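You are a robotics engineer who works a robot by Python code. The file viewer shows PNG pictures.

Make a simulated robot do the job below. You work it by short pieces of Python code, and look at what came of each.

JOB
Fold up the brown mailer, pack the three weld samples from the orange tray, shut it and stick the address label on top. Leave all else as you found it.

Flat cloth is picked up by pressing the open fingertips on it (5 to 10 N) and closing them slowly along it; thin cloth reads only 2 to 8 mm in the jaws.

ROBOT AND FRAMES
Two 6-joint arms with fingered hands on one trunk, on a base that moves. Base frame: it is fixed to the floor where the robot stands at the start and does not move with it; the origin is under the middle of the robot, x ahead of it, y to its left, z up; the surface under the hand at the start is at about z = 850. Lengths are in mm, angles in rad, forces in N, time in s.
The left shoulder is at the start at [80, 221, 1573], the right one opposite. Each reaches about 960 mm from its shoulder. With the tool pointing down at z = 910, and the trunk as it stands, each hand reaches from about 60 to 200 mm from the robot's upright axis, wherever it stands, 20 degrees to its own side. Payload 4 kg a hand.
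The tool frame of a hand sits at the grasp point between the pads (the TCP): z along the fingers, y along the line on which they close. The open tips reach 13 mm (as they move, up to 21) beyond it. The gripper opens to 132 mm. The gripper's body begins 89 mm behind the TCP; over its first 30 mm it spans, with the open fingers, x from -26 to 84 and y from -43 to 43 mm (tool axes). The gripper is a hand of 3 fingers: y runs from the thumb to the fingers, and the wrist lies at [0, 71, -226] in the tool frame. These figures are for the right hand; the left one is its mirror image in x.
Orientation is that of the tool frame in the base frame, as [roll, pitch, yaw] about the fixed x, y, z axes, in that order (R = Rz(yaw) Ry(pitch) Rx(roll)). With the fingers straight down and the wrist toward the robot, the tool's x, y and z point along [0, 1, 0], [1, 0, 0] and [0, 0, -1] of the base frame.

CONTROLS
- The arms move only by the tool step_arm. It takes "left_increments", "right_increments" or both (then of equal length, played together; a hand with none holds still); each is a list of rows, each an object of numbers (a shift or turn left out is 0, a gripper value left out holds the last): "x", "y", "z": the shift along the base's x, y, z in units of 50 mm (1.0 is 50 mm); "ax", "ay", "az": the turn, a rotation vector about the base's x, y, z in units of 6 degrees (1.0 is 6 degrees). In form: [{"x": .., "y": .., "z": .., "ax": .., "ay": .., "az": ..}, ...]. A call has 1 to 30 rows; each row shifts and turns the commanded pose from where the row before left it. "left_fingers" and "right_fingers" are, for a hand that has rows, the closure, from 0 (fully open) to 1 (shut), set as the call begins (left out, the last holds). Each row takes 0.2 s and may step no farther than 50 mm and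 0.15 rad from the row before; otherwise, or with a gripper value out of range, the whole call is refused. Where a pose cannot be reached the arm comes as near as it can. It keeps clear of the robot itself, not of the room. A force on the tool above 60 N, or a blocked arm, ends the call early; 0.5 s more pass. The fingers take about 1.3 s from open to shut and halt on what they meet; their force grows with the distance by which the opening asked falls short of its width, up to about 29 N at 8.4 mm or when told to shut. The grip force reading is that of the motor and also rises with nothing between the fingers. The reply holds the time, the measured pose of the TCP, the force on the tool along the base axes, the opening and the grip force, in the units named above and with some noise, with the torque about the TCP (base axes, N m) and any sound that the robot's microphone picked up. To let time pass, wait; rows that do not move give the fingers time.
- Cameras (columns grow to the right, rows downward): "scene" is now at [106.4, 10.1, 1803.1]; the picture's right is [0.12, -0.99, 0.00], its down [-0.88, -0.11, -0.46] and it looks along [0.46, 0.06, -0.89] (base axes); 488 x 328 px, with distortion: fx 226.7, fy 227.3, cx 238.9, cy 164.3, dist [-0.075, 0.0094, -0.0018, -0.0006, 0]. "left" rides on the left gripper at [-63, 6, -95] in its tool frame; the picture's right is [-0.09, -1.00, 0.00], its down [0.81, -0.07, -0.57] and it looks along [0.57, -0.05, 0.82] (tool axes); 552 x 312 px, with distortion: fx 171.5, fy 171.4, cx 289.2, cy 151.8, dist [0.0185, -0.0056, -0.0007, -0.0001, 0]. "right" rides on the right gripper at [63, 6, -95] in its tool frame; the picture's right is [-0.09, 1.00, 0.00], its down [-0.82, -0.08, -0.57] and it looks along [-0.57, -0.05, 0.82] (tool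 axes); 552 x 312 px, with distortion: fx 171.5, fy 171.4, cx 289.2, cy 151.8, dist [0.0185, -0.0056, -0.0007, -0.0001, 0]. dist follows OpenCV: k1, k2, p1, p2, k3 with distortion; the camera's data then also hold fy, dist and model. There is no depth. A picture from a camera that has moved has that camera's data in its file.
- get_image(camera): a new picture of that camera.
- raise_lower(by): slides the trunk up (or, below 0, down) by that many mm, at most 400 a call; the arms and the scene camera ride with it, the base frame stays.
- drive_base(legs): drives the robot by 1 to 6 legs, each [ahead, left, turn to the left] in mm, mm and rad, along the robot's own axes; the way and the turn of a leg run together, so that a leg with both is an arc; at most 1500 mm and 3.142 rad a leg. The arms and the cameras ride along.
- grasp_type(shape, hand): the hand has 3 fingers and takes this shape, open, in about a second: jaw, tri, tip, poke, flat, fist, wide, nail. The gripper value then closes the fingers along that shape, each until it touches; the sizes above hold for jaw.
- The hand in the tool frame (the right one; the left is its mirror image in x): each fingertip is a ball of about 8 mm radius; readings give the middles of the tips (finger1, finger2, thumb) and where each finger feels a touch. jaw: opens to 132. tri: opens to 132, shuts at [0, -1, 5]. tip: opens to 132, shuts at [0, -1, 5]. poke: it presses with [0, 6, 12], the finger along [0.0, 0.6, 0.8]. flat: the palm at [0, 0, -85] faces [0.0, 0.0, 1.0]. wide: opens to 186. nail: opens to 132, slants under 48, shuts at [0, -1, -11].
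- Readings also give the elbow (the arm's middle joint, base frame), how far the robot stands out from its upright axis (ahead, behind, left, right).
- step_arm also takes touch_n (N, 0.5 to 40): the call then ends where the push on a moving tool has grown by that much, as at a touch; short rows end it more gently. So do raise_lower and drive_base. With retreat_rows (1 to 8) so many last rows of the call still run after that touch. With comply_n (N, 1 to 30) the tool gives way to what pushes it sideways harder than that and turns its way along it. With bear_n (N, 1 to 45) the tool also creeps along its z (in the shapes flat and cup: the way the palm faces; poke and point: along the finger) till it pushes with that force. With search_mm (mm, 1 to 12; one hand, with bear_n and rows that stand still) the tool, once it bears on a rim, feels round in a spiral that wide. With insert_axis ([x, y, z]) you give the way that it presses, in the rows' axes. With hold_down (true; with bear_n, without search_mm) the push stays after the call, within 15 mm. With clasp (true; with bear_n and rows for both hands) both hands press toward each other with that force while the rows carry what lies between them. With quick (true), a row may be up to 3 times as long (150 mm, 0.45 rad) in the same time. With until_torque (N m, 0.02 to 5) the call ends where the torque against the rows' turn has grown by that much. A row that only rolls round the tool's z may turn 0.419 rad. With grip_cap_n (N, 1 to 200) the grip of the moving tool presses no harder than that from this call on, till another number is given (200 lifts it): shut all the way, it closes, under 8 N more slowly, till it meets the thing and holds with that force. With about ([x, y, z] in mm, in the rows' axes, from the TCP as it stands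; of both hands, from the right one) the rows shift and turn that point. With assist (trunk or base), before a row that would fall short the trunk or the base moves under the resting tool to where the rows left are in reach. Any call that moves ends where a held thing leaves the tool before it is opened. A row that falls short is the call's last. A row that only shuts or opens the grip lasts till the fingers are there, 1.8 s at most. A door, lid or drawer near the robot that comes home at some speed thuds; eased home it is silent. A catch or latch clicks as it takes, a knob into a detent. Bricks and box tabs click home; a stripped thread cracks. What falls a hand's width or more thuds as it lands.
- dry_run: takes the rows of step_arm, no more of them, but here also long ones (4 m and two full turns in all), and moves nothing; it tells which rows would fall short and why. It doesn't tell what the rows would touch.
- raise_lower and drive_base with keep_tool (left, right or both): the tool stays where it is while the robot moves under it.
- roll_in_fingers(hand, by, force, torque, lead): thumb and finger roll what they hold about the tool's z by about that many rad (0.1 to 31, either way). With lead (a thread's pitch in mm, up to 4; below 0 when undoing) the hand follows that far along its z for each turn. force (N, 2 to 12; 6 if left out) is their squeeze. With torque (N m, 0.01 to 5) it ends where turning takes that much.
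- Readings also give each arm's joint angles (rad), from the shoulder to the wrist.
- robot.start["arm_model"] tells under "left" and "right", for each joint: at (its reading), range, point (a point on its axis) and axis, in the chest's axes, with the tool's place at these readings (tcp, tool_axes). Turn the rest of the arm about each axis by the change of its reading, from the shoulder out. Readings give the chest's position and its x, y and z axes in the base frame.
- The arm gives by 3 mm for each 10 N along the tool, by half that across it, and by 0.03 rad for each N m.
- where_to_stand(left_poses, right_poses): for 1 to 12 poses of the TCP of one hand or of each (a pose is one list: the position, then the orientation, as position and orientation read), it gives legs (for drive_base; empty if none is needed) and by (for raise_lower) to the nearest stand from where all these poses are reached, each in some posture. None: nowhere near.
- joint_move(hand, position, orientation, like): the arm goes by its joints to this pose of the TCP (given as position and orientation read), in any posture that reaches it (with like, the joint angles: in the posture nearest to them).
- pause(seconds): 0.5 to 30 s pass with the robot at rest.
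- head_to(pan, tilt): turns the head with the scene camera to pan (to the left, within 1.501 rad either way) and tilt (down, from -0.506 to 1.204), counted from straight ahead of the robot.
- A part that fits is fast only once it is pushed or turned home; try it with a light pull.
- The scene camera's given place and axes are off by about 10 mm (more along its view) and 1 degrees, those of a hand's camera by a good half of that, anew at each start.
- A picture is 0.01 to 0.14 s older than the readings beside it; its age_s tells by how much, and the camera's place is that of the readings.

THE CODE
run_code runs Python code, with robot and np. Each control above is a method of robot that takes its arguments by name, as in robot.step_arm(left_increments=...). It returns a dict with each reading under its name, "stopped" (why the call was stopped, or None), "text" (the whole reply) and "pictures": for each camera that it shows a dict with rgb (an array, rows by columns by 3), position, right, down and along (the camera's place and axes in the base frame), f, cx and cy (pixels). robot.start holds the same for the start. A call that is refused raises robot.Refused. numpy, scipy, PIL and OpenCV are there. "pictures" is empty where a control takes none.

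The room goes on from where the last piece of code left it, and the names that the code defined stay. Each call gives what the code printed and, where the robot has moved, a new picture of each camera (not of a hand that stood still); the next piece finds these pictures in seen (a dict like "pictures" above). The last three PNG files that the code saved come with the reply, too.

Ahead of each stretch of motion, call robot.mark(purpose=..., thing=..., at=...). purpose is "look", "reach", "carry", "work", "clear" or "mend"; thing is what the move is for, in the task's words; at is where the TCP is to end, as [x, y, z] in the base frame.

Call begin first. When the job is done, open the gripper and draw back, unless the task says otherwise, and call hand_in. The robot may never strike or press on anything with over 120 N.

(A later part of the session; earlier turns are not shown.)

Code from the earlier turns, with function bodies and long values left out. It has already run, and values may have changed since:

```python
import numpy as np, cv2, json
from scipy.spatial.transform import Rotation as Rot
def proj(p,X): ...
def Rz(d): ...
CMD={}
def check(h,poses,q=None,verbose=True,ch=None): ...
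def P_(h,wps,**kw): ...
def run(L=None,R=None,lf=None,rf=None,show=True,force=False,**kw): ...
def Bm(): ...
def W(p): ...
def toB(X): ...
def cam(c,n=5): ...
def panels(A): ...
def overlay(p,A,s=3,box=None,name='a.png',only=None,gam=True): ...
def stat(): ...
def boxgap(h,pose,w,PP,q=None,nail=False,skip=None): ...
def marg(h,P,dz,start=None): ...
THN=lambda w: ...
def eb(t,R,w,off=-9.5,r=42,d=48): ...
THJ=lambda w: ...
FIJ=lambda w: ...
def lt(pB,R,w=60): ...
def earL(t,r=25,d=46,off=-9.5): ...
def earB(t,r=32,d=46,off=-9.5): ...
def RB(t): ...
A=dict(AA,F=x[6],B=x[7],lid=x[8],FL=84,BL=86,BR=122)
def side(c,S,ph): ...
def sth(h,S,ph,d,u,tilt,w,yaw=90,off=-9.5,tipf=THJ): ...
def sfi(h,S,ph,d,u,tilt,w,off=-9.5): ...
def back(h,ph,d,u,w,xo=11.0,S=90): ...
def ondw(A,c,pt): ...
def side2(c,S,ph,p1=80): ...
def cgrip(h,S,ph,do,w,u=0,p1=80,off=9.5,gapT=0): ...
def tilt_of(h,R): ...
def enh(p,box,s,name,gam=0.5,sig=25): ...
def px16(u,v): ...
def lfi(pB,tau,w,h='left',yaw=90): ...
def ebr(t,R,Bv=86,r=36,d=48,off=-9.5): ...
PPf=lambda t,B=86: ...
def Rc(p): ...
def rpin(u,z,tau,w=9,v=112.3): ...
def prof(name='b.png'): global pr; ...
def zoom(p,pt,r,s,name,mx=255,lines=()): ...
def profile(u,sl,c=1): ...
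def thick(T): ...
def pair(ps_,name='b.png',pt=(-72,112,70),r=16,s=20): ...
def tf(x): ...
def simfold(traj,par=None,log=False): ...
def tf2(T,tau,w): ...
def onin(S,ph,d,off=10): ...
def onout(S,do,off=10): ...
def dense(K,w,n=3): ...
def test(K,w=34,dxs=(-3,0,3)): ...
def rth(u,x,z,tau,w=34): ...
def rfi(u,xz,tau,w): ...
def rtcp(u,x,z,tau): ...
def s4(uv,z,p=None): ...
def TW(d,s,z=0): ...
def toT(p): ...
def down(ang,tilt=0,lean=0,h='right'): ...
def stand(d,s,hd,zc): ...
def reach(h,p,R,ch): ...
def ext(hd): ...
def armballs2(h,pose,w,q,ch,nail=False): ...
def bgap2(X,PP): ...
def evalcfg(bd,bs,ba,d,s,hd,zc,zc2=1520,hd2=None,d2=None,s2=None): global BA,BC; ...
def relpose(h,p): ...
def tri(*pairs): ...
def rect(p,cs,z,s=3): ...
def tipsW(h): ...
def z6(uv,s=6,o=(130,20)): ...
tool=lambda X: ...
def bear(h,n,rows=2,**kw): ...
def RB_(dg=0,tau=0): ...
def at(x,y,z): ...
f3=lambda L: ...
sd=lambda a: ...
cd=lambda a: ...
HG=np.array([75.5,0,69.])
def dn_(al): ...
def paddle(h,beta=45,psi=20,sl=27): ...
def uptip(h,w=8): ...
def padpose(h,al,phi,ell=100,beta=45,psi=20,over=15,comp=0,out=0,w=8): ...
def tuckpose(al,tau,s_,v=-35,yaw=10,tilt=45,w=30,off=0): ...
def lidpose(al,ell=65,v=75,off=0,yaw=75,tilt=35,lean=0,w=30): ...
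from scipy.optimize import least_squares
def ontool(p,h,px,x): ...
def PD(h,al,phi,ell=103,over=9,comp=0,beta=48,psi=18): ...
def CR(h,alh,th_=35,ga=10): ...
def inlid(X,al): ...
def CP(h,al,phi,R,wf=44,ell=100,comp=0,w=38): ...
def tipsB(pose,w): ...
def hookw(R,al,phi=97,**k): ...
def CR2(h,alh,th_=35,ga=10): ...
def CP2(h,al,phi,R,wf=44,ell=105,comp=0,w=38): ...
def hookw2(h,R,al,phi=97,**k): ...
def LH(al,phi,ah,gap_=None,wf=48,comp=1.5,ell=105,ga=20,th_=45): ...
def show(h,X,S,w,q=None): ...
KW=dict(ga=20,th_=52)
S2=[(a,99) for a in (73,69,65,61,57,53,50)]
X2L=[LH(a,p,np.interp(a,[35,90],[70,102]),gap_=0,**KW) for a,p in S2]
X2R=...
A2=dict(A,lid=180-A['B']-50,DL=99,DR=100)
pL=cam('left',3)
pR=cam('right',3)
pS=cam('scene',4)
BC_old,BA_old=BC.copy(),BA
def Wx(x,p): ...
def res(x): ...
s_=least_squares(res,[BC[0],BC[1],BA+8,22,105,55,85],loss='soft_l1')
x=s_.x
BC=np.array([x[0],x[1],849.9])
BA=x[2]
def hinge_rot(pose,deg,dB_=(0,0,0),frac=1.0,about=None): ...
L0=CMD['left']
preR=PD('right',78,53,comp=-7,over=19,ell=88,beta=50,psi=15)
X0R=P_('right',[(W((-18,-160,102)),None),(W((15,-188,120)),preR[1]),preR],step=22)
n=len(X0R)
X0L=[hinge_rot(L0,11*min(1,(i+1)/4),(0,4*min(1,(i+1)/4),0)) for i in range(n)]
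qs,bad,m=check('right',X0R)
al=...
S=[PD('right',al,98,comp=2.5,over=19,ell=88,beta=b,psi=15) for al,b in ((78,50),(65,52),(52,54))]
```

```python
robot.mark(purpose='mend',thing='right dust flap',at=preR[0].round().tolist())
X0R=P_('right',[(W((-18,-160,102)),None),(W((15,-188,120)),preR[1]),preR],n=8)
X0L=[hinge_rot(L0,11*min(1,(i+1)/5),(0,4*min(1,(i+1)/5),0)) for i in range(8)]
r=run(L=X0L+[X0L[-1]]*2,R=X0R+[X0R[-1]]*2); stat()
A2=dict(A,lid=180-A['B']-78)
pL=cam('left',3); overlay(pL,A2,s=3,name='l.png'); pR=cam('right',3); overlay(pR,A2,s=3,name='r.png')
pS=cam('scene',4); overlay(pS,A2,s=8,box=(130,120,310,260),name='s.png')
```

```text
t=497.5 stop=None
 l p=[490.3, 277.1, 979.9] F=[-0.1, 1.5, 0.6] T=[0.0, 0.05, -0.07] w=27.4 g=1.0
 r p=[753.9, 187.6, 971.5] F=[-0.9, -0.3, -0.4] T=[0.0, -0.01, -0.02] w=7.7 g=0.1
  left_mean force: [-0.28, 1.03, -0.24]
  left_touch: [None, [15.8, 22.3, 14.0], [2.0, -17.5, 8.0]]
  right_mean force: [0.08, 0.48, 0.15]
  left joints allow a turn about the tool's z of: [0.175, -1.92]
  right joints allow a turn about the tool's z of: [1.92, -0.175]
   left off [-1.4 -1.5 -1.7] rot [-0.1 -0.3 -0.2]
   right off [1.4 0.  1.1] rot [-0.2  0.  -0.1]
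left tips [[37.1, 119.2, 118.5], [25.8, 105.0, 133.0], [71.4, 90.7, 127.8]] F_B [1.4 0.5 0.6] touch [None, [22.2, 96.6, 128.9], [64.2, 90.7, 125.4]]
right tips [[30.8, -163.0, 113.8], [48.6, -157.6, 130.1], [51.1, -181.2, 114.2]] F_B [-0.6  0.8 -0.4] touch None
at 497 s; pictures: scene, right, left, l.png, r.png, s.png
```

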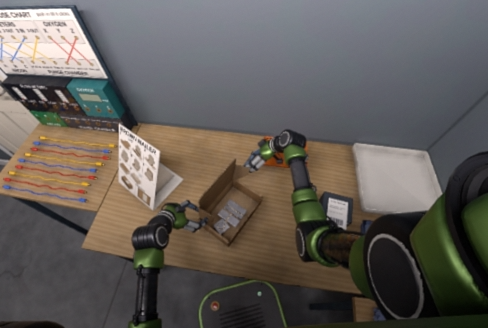

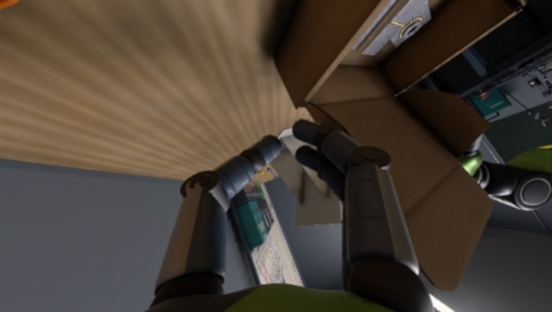

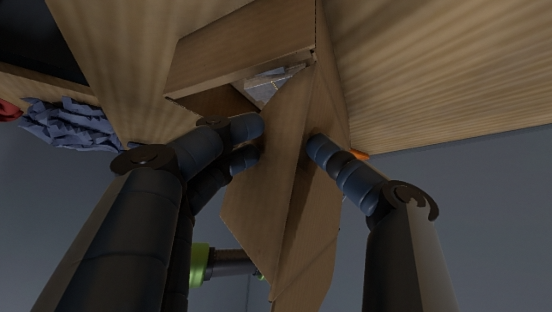

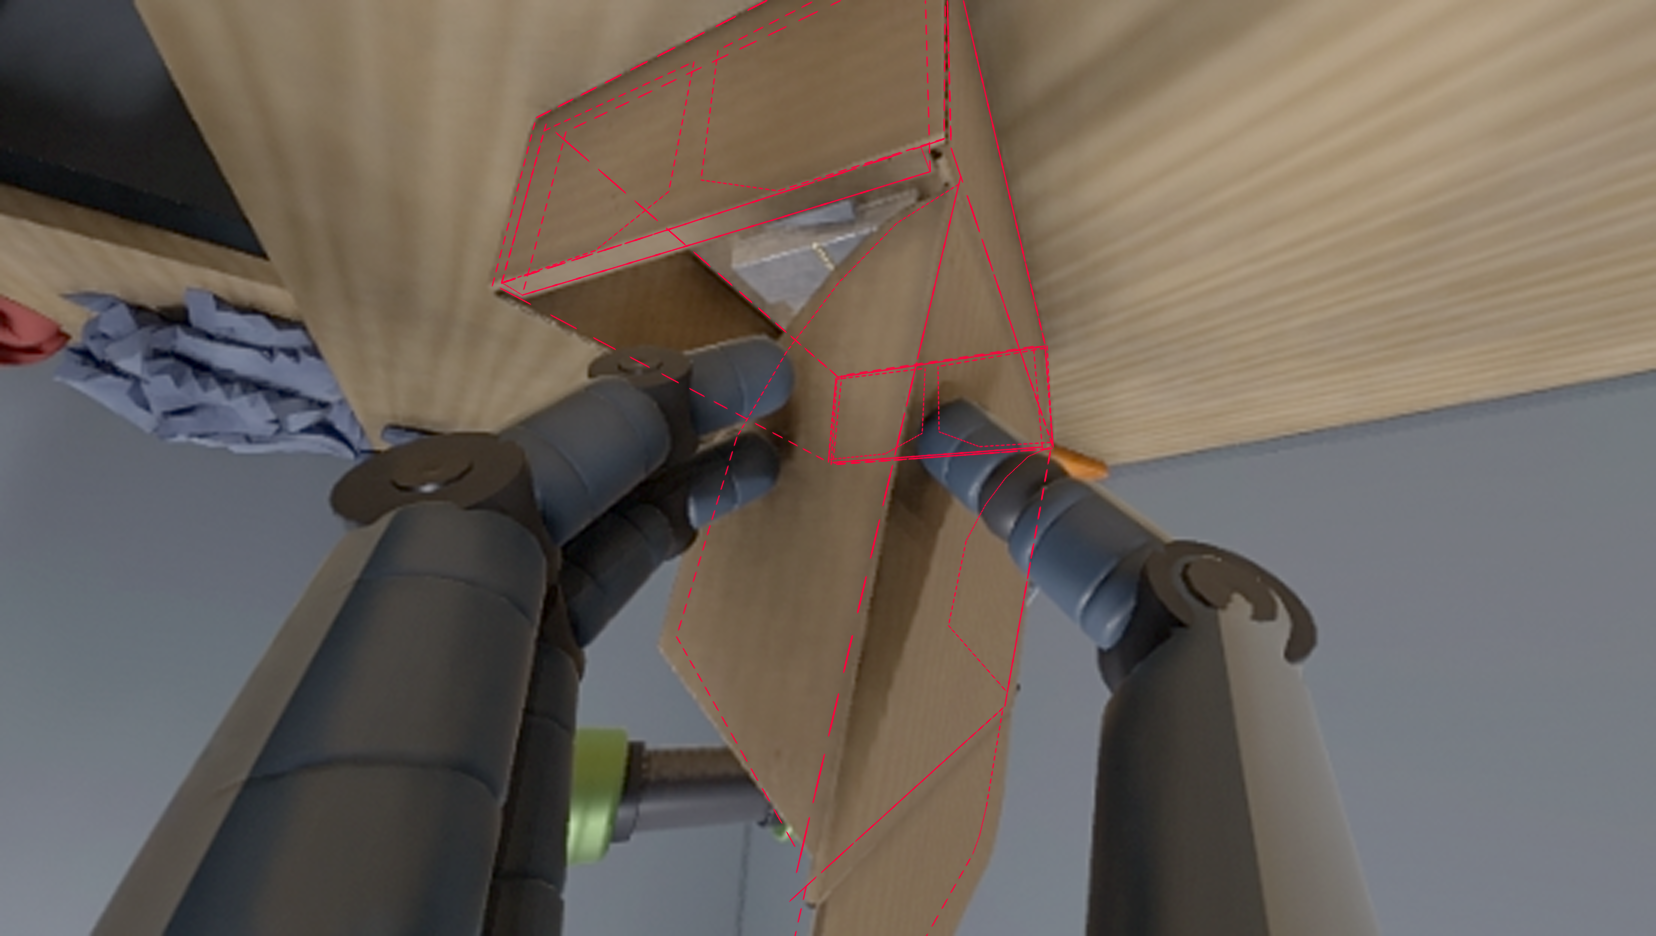

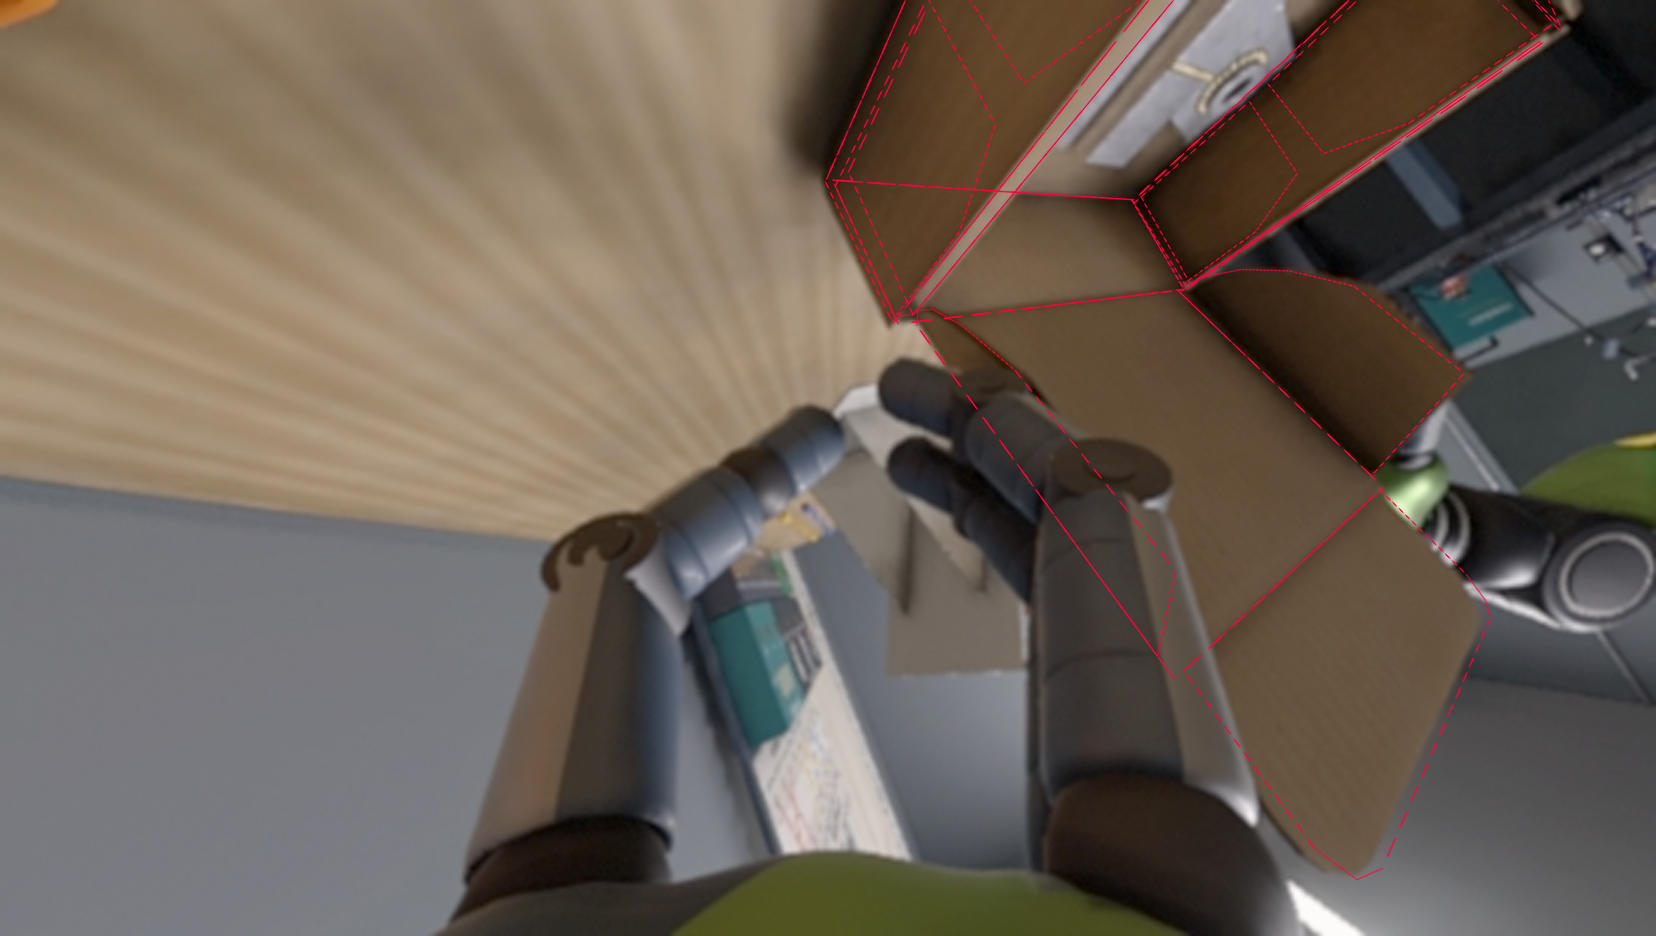

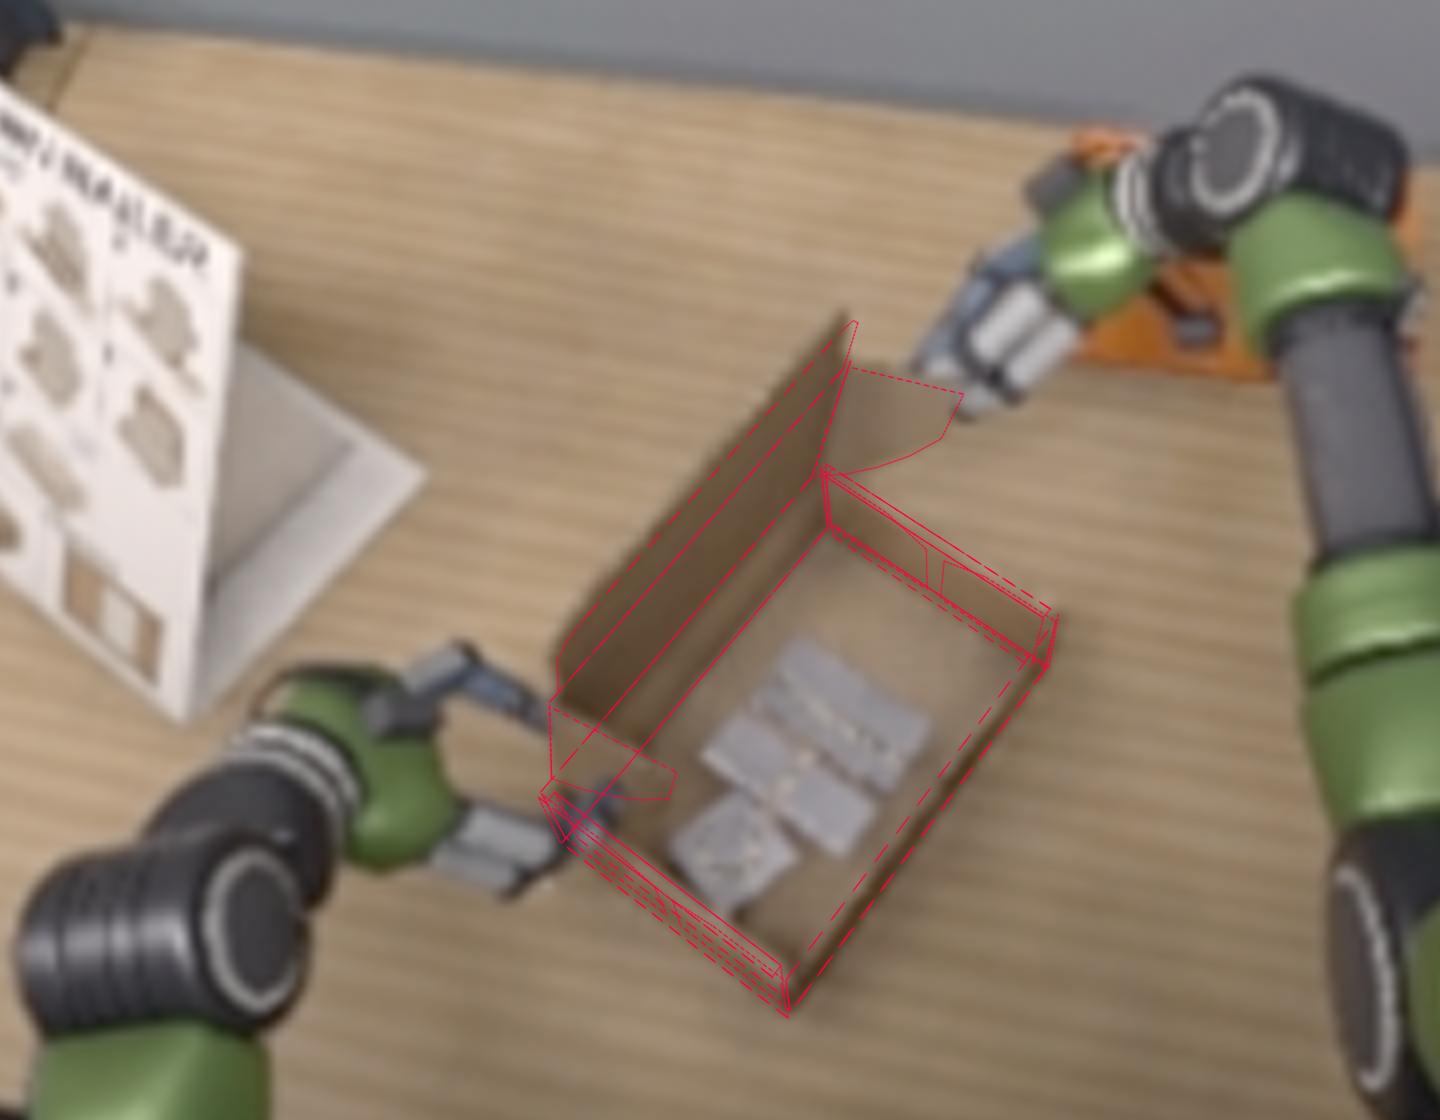

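```python
L1=CMD['left']; al1=80
kw=dict(over=19,ell=88,beta=50,psi=15)
XR=[PD('right',80,53,comp=0,**kw)]+[PD('right',80,p,comp=2.5,**kw) for p in (62,72,82,91,98)]
XL=[L1]*len(XR)
def swingL(al): return hinge_rot(L1,al-al1,(0,-1,-np.interp(al,[50,80],[7,1.5])))
def swingR(al):
    p,R=PD('right',al,98,comp=2.5,over=19,ell=88,beta=np.interp(al,[52,80],[54,50]),psi=15); return (p+[0,0,-np.interp(al,[50,80],[5,1])],R)
for al in (77,74,71,68): XL.append(swingL(al)); XR.append(swingR(al))
for h,X in (('left',XL),('right',XR)): qs,bad,m=check(h,X); assert not bad and m>0.15
robot.mark(purpose='work',thing='dust flaps and lid of the mailer',at=swingL(50)[0].round().tolist())
r=run(L=XL+[XL[-1]]*2,R=XR+[XR[-1]]*2); stat()
A2=dict(A,lid=180-A['B']-68,DL=100,DR=98)
pL=cam('left',3); overlay(pL,A2,s=3,name='l.png'); pR=cam('right',3); overlay(pR,A2,s=3,name='r.png')
```

```text
left n 10 min margin 0.35 bad [] q [-0.32, -0.43, 2.02, -0.02, -0.54, -2.44]
right n 10 min margin 0.27 bad [] q [0.15, 0.1, 1.52, 0.51, -1.13, -2.71]
t=500.1 stop=None
 l p=[487.6, 265.9, 972.0] F=[-1.0, 2.6, 2.5] T=[0.01, -0.02, -0.01] w=27.4 g=0.7
 r p=[702.2, 175.2, 958.1] F=[2.1, -0.5, 0.8] T=[0.02, 0.05, 0.04] w=8.1 g=0.1
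  left_mean force: [-1.11, 2.34, 2.17]
  left_touch: [None, [16.1, 21.3, 13.9], [2.9, -16.9, 7.2]]
  right_mean force: [1.44, -0.34, -0.1]
  right_touch: [None, [-15.0, 36.0, -3.7], None]
  left joints allow a turn about the tool's z of: [0.0, -2.269]
  right joints allow a turn about the tool's z of: [1.745, -0.175]
   left off [-1.4 -0.4 -0. ] rot [-0.2 -0.1 -0.2]
   right off [1.  1.8 0.6] rot [ 0.2 -0.1 -0.3]
left tips [[28.2, 118.5, 107.8], [14.6, 102.5, 120.5], [59.3, 91.3, 122.9]] F_B [2.2 1.7 2.5] touch [None, [12.3, 95.2, 115.3], [52.6, 90.2, 121.2]]
right tips [[3.8, -118.3, 101.8], [21.9, -110.5, 116.5], [24.0, -135.5, 100.7]] F_B [ 0.1 -2.2  0.8] touch [None, [8.1, -98.3, 132.8], None]
at 500 s; pictures: scene, right, left, l.png, r.png
```

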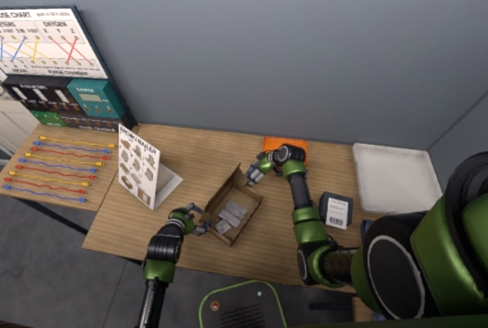

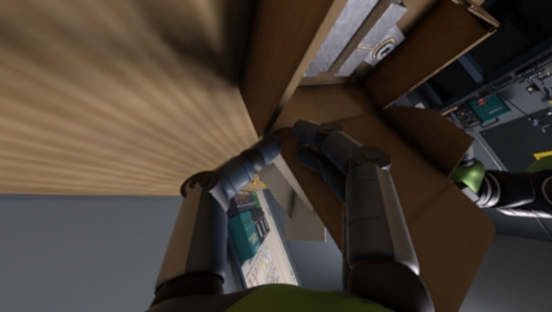

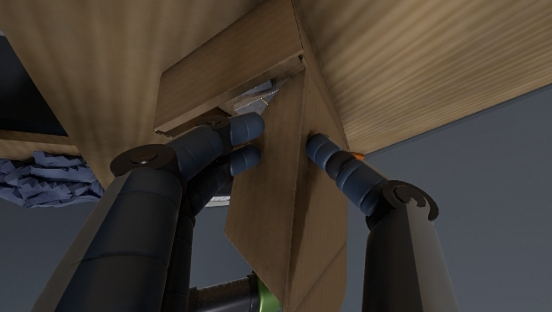

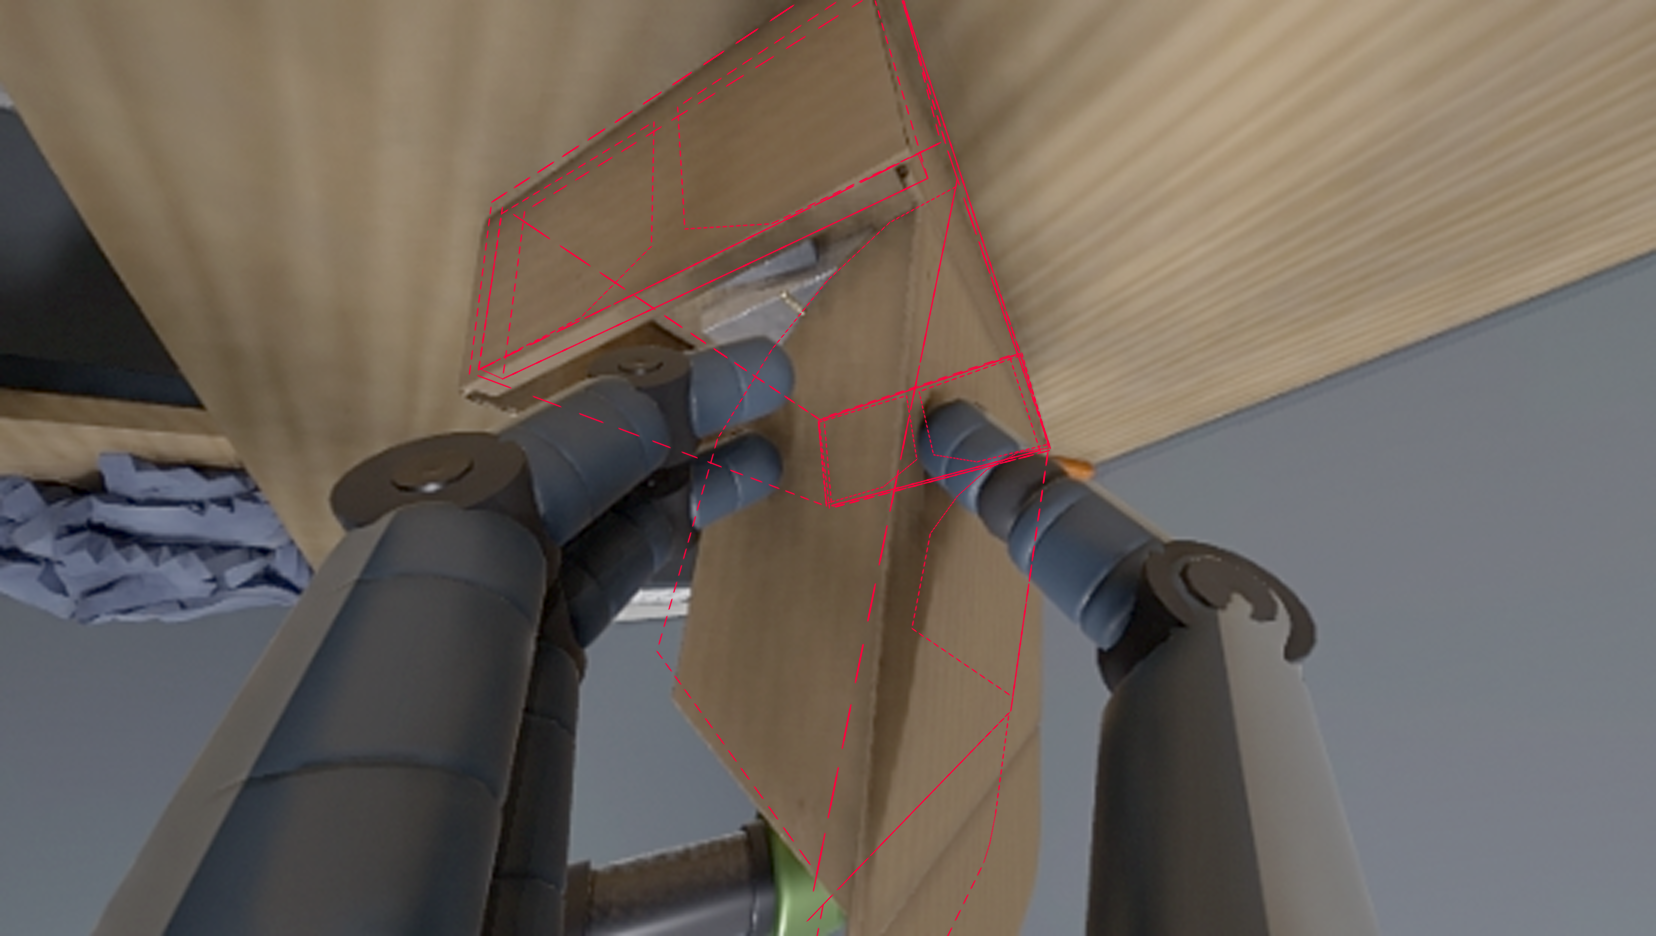

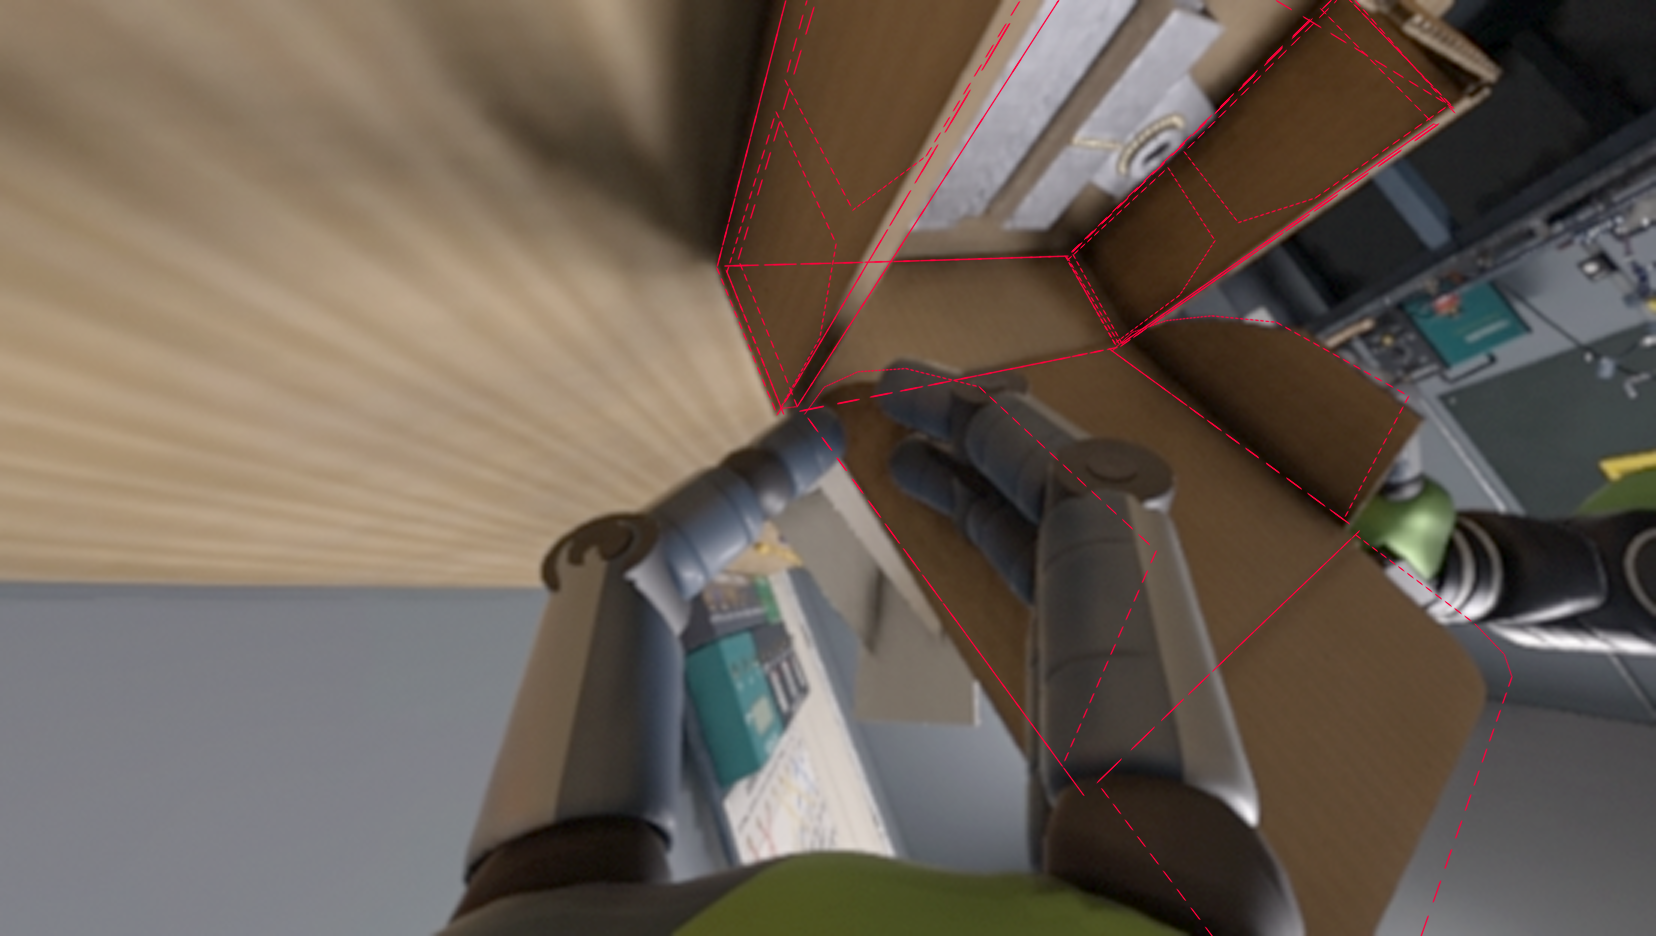

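```python
def swingL(al): return hinge_rot(L1,al-al1,(0,np.interp(al,[54,68],[1,-1]),-np.interp(al,[54,65,68],[11,7,3.7])))
def swingR(al):
    p,R=PD('right',al,98,comp=2.5,over=19,ell=88,beta=np.interp(al,[52,80],[54,50]),psi=15); return (p+[0,0,-np.interp(al,[57,68],[6,2.6])],R)
XL=[swingL(a) for a in (66.5,64,61.5,59,56.5,54)]; XR=[swingR(a) for a in (67.5,66,64,62,60,58)]
for h,X in (('left',XL),('right',XR)): qs,bad,m=check(h,X); assert not bad and m>0.15
print(tipsB(XL[-1],28).round(),tipsB(XR[-1],8).round())
r=run(L=XL+[XL[-1]]*2,R=XR+[XR[-1]]*2); stat()
A2=dict(A,lid=180-A['B']-59,DL=100,DR=98)
pL=cam('left',3); overlay(pL,A2,s=3,name='l.png'); pR=cam('right',3); overlay(pR,A2,s=3,name='r.png')
```

```text
left n 6 min margin 0.55 bad [] q [-0.55, -0.48, 1.96, -0.81, -0.43, -1.79]
right n 6 min margin 0.27 bad [] q [0.16, 0.09, 1.49, 0.5, -1.11, -2.73]
[[  4. 104.  97.]
 [ 19. 120.  87.]
 [ 47.  92. 111.]] [[ -10. -117.   85.]
 [   9. -113.   99.]
 [  11. -135.   83.]]
t=502.0 stop=None
 l p=[483.1, 255.1, 958.6] F=[-0.9, 4.7, 6.6] T=[0.05, -0.11, 0.06] w=29.4 g=0.5
 r p=[699.8, 162.0, 940.4] F=[1.3, -0.6, -1.3] T=[0.09, 0.01, 0.05] w=7.6 g=0.1
  left_mean force: [-0.52, 4.94, 7.72]
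  left_touch: [None, [15.7, 21.4, 14.2], [2.3, -21.8, 6.6]]
  right_mean force: [1.65, -0.82, -0.97]
  right_touch: [None, [-14.5, 34.1, -3.8], None]
  left joints allow a turn about the tool's z of: [0.175, -5.585]
  right joints allow a turn about the tool's z of: [1.745, -0.175]
   left off [-0.3  0.4  3.9] rot [ 0.1 -0.2  0.2]
   right off [ 1.7 -0.8 -0.6] rot [ 0.3 -0.  -0.2]
left tips [[20.4, 119.5, 91.9], [4.2, 103.5, 100.8], [49.3, 91.0, 115.3]] F_B [4.2 2.2 6.6] touch [None, [3.5, 96.3, 94.8], [45.0, 89.9, 113.1]]
right tips [[-9.7, -120.0, 84.3], [9.3, -114.9, 98.0], [10.5, -137.1, 82.9]] F_B [-0.2 -1.4 -1.3] touch [None, [-4.2, -101.4, 114.3], None]
at 502 s; pictures: scene, right, left, l.png, r.png
```

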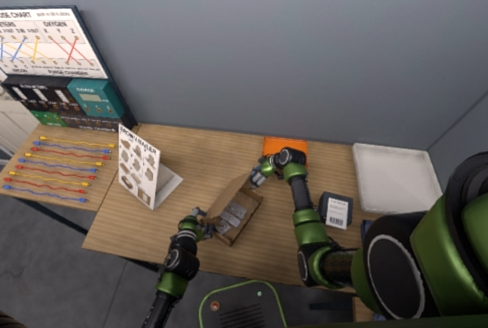

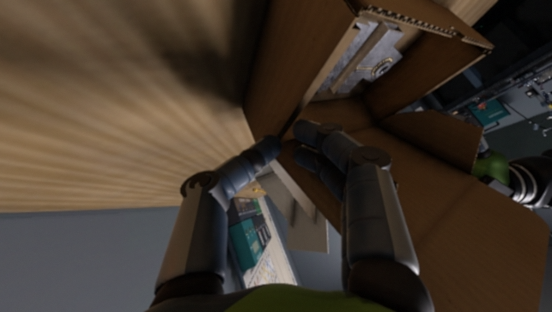

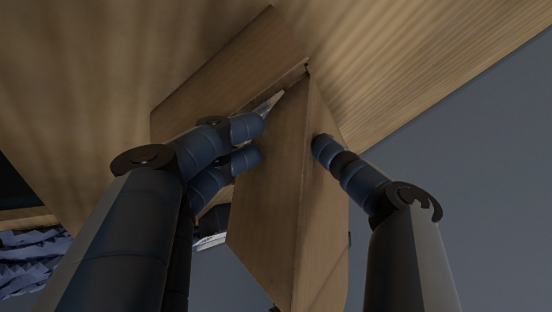

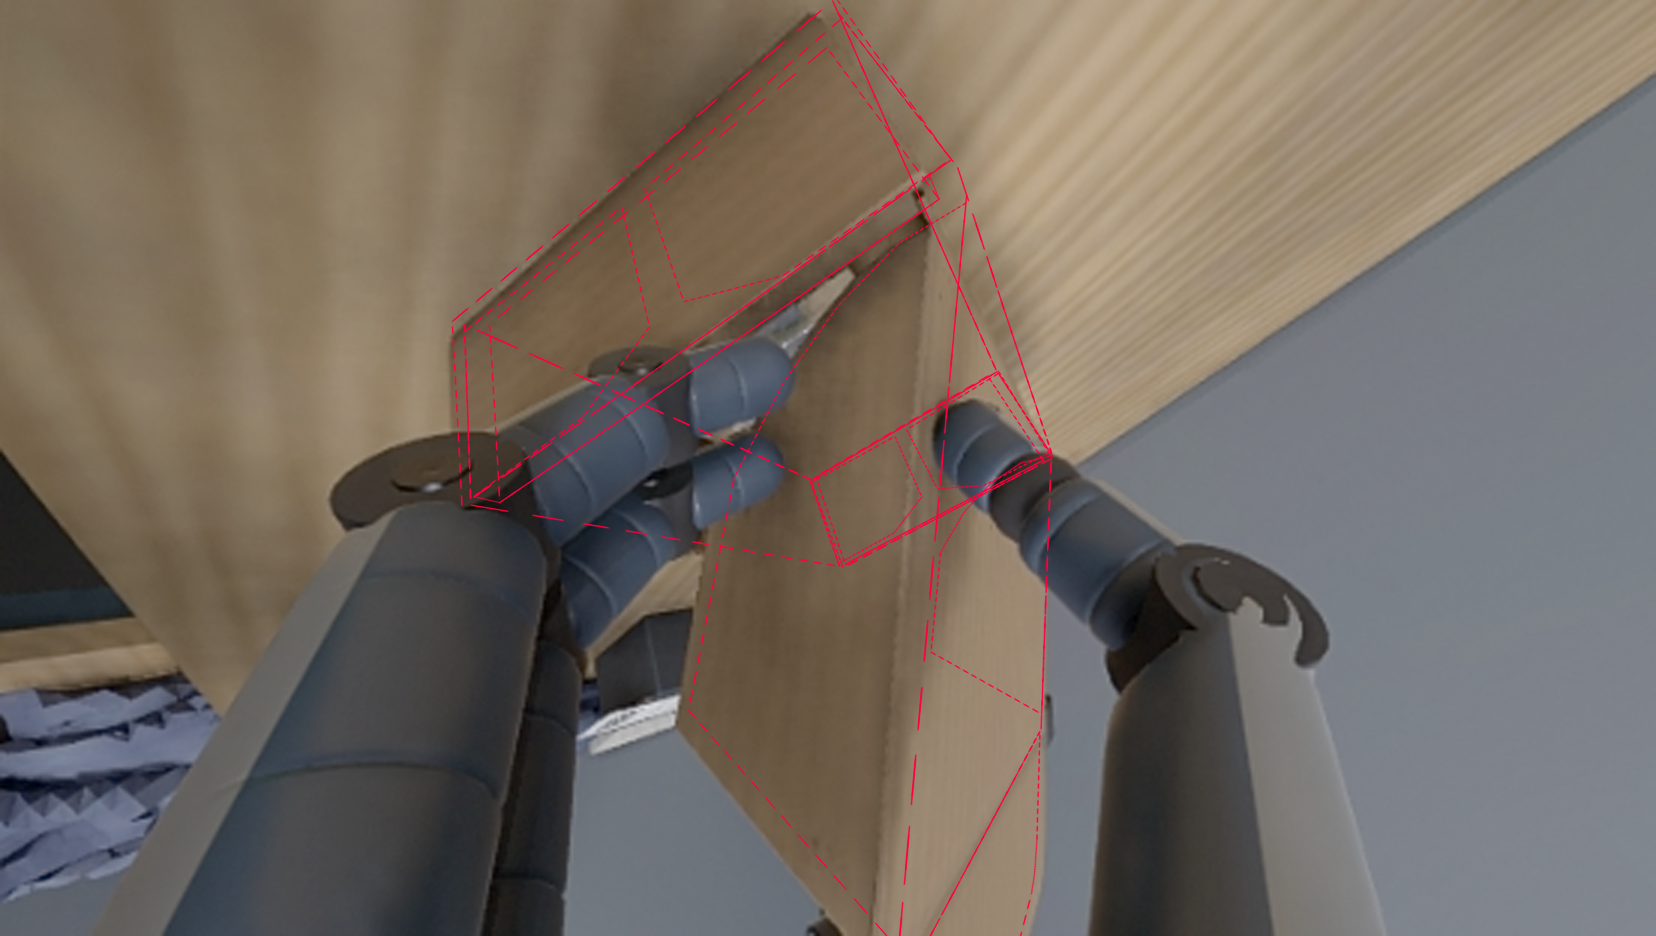

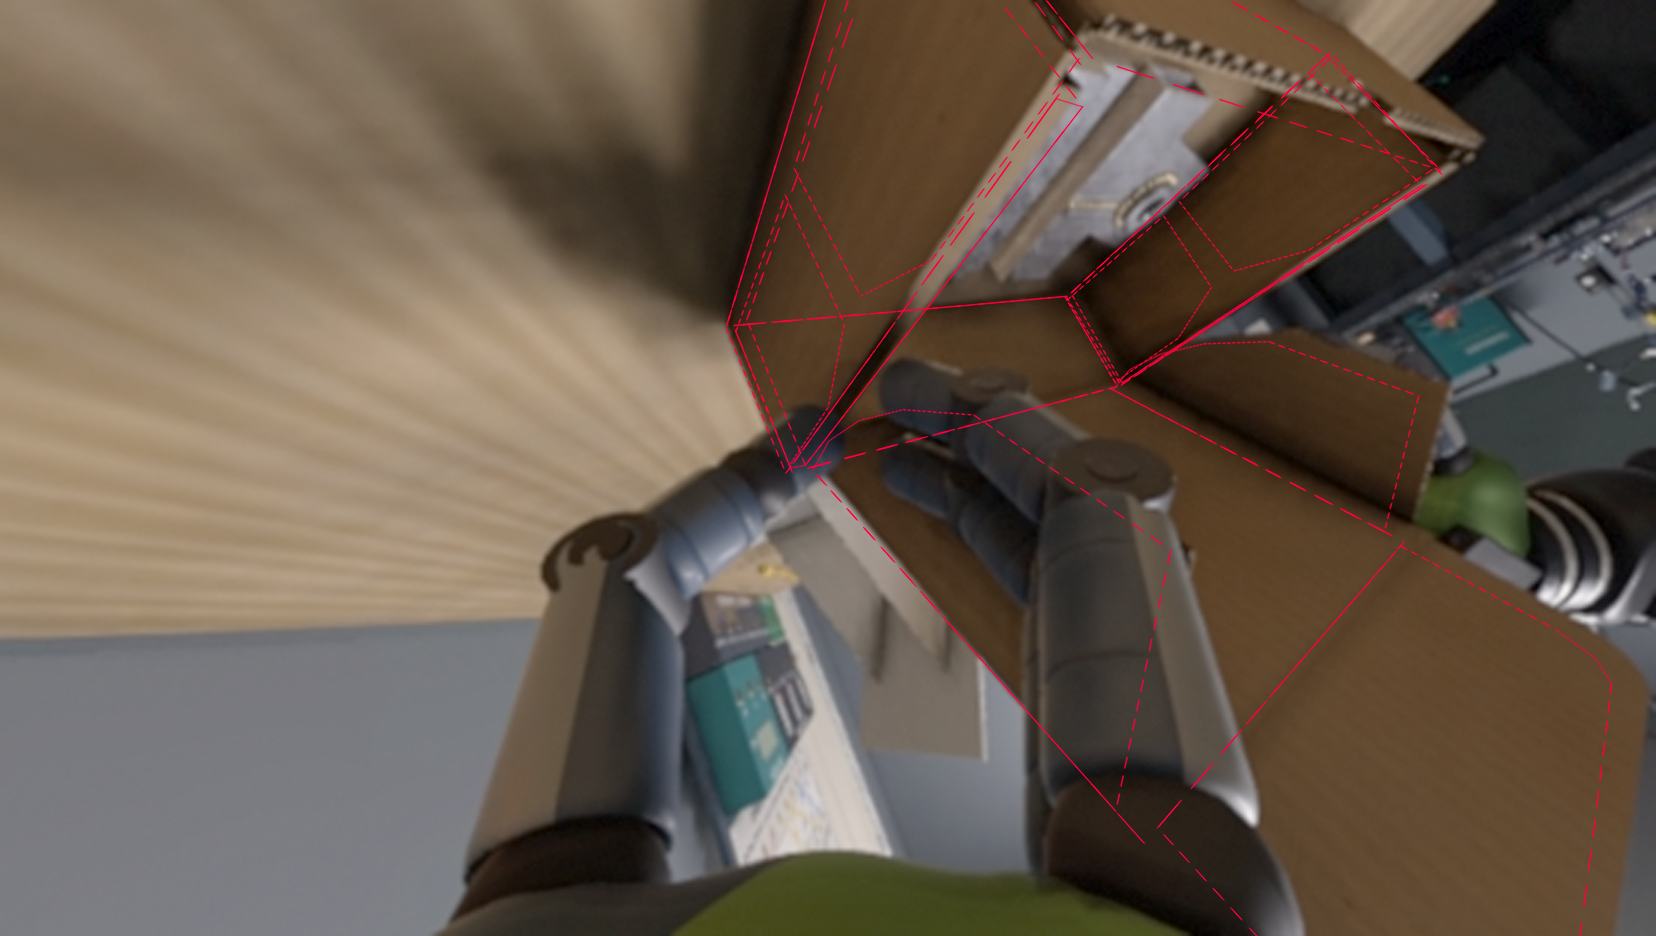

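```python
pS=cam('scene',4)
def res(x):
    P=panels(dict(A,lid=x[3],DL=x[4],F=x[5],B=x[6]))
    e1=proj(pL,[Wx(x,p) for p in ((-75,117,0),(75,117,0),(75,117,70),P['DL'][5],P['lid'][3])])-f3([[450,337],[815,13],[925,172],[678,727],[1047,735]])
    e2=proj(pR,[Wx(x,p) for p in (P['F'][2],P['DL'][5],(75,-117,0),P['DL'][6],P['DL'][4],P['F'][3])])-f3([[1482,138],[1448,385],[727,325],[1416,515],[1297,328],[1090,30]])
    return np.r_[e1.ravel(),e2.ravel(),(x[5]-87)*.3,(x[6]-90)*.3]
s_=least_squares(res,[BC[0],BC[1],BA+2,32,100,87,90],loss='soft_l1'); x=s_.x; print(x,s_.fun.round(1),'alpha',180-x[6]-x[3])
BC_old,BA_old=BC.copy(),BA
BC=np.array([x[0],x[1],849.9]); BA=x[2]; A.update(lid=x[3],DL=x[4],F=x[5],B=x[6],DR=97)
HG=panels(A)['lid'][:2].mean(0); al=180-A['B']-A['lid']
print('moved',(BC-BC_old)@Rz(BA_old),BA-BA_old,HG); print(inlid(toB(tipsW('left')),al).round(1))
overlay(pL,A,s=3,name='l.png'); overlay(pR,A,s=3,name='r.png'); overlay(pS,A,s=8,box=(130,120,310,260),name='s.png')
```

```text
[576.6 194.4  75.2  26.9 103.1  84.   93.5] [ 0.  -0.9 -2.1 -3.  -1.5  0.2 -0.4 -0.2 -3.4 -1.2 -1.1  0.7  1.2  0.7 -1.5  1.3 -0.3  3.7 -2.3  0.6 -0.8 -1.3 -0.9  1.1] alpha 59.57828012312413
moved [-2.1 -1.9  0. ] 2.1582362191584394 [69.8  0.  68.9]
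[[ 41.6  25.3 120.5]
 [ 57.7  35.2 105.1]
 [ 47.7 -10.6  90.9]]
at 502 s; pictures: l.png, r.png, s.png
```

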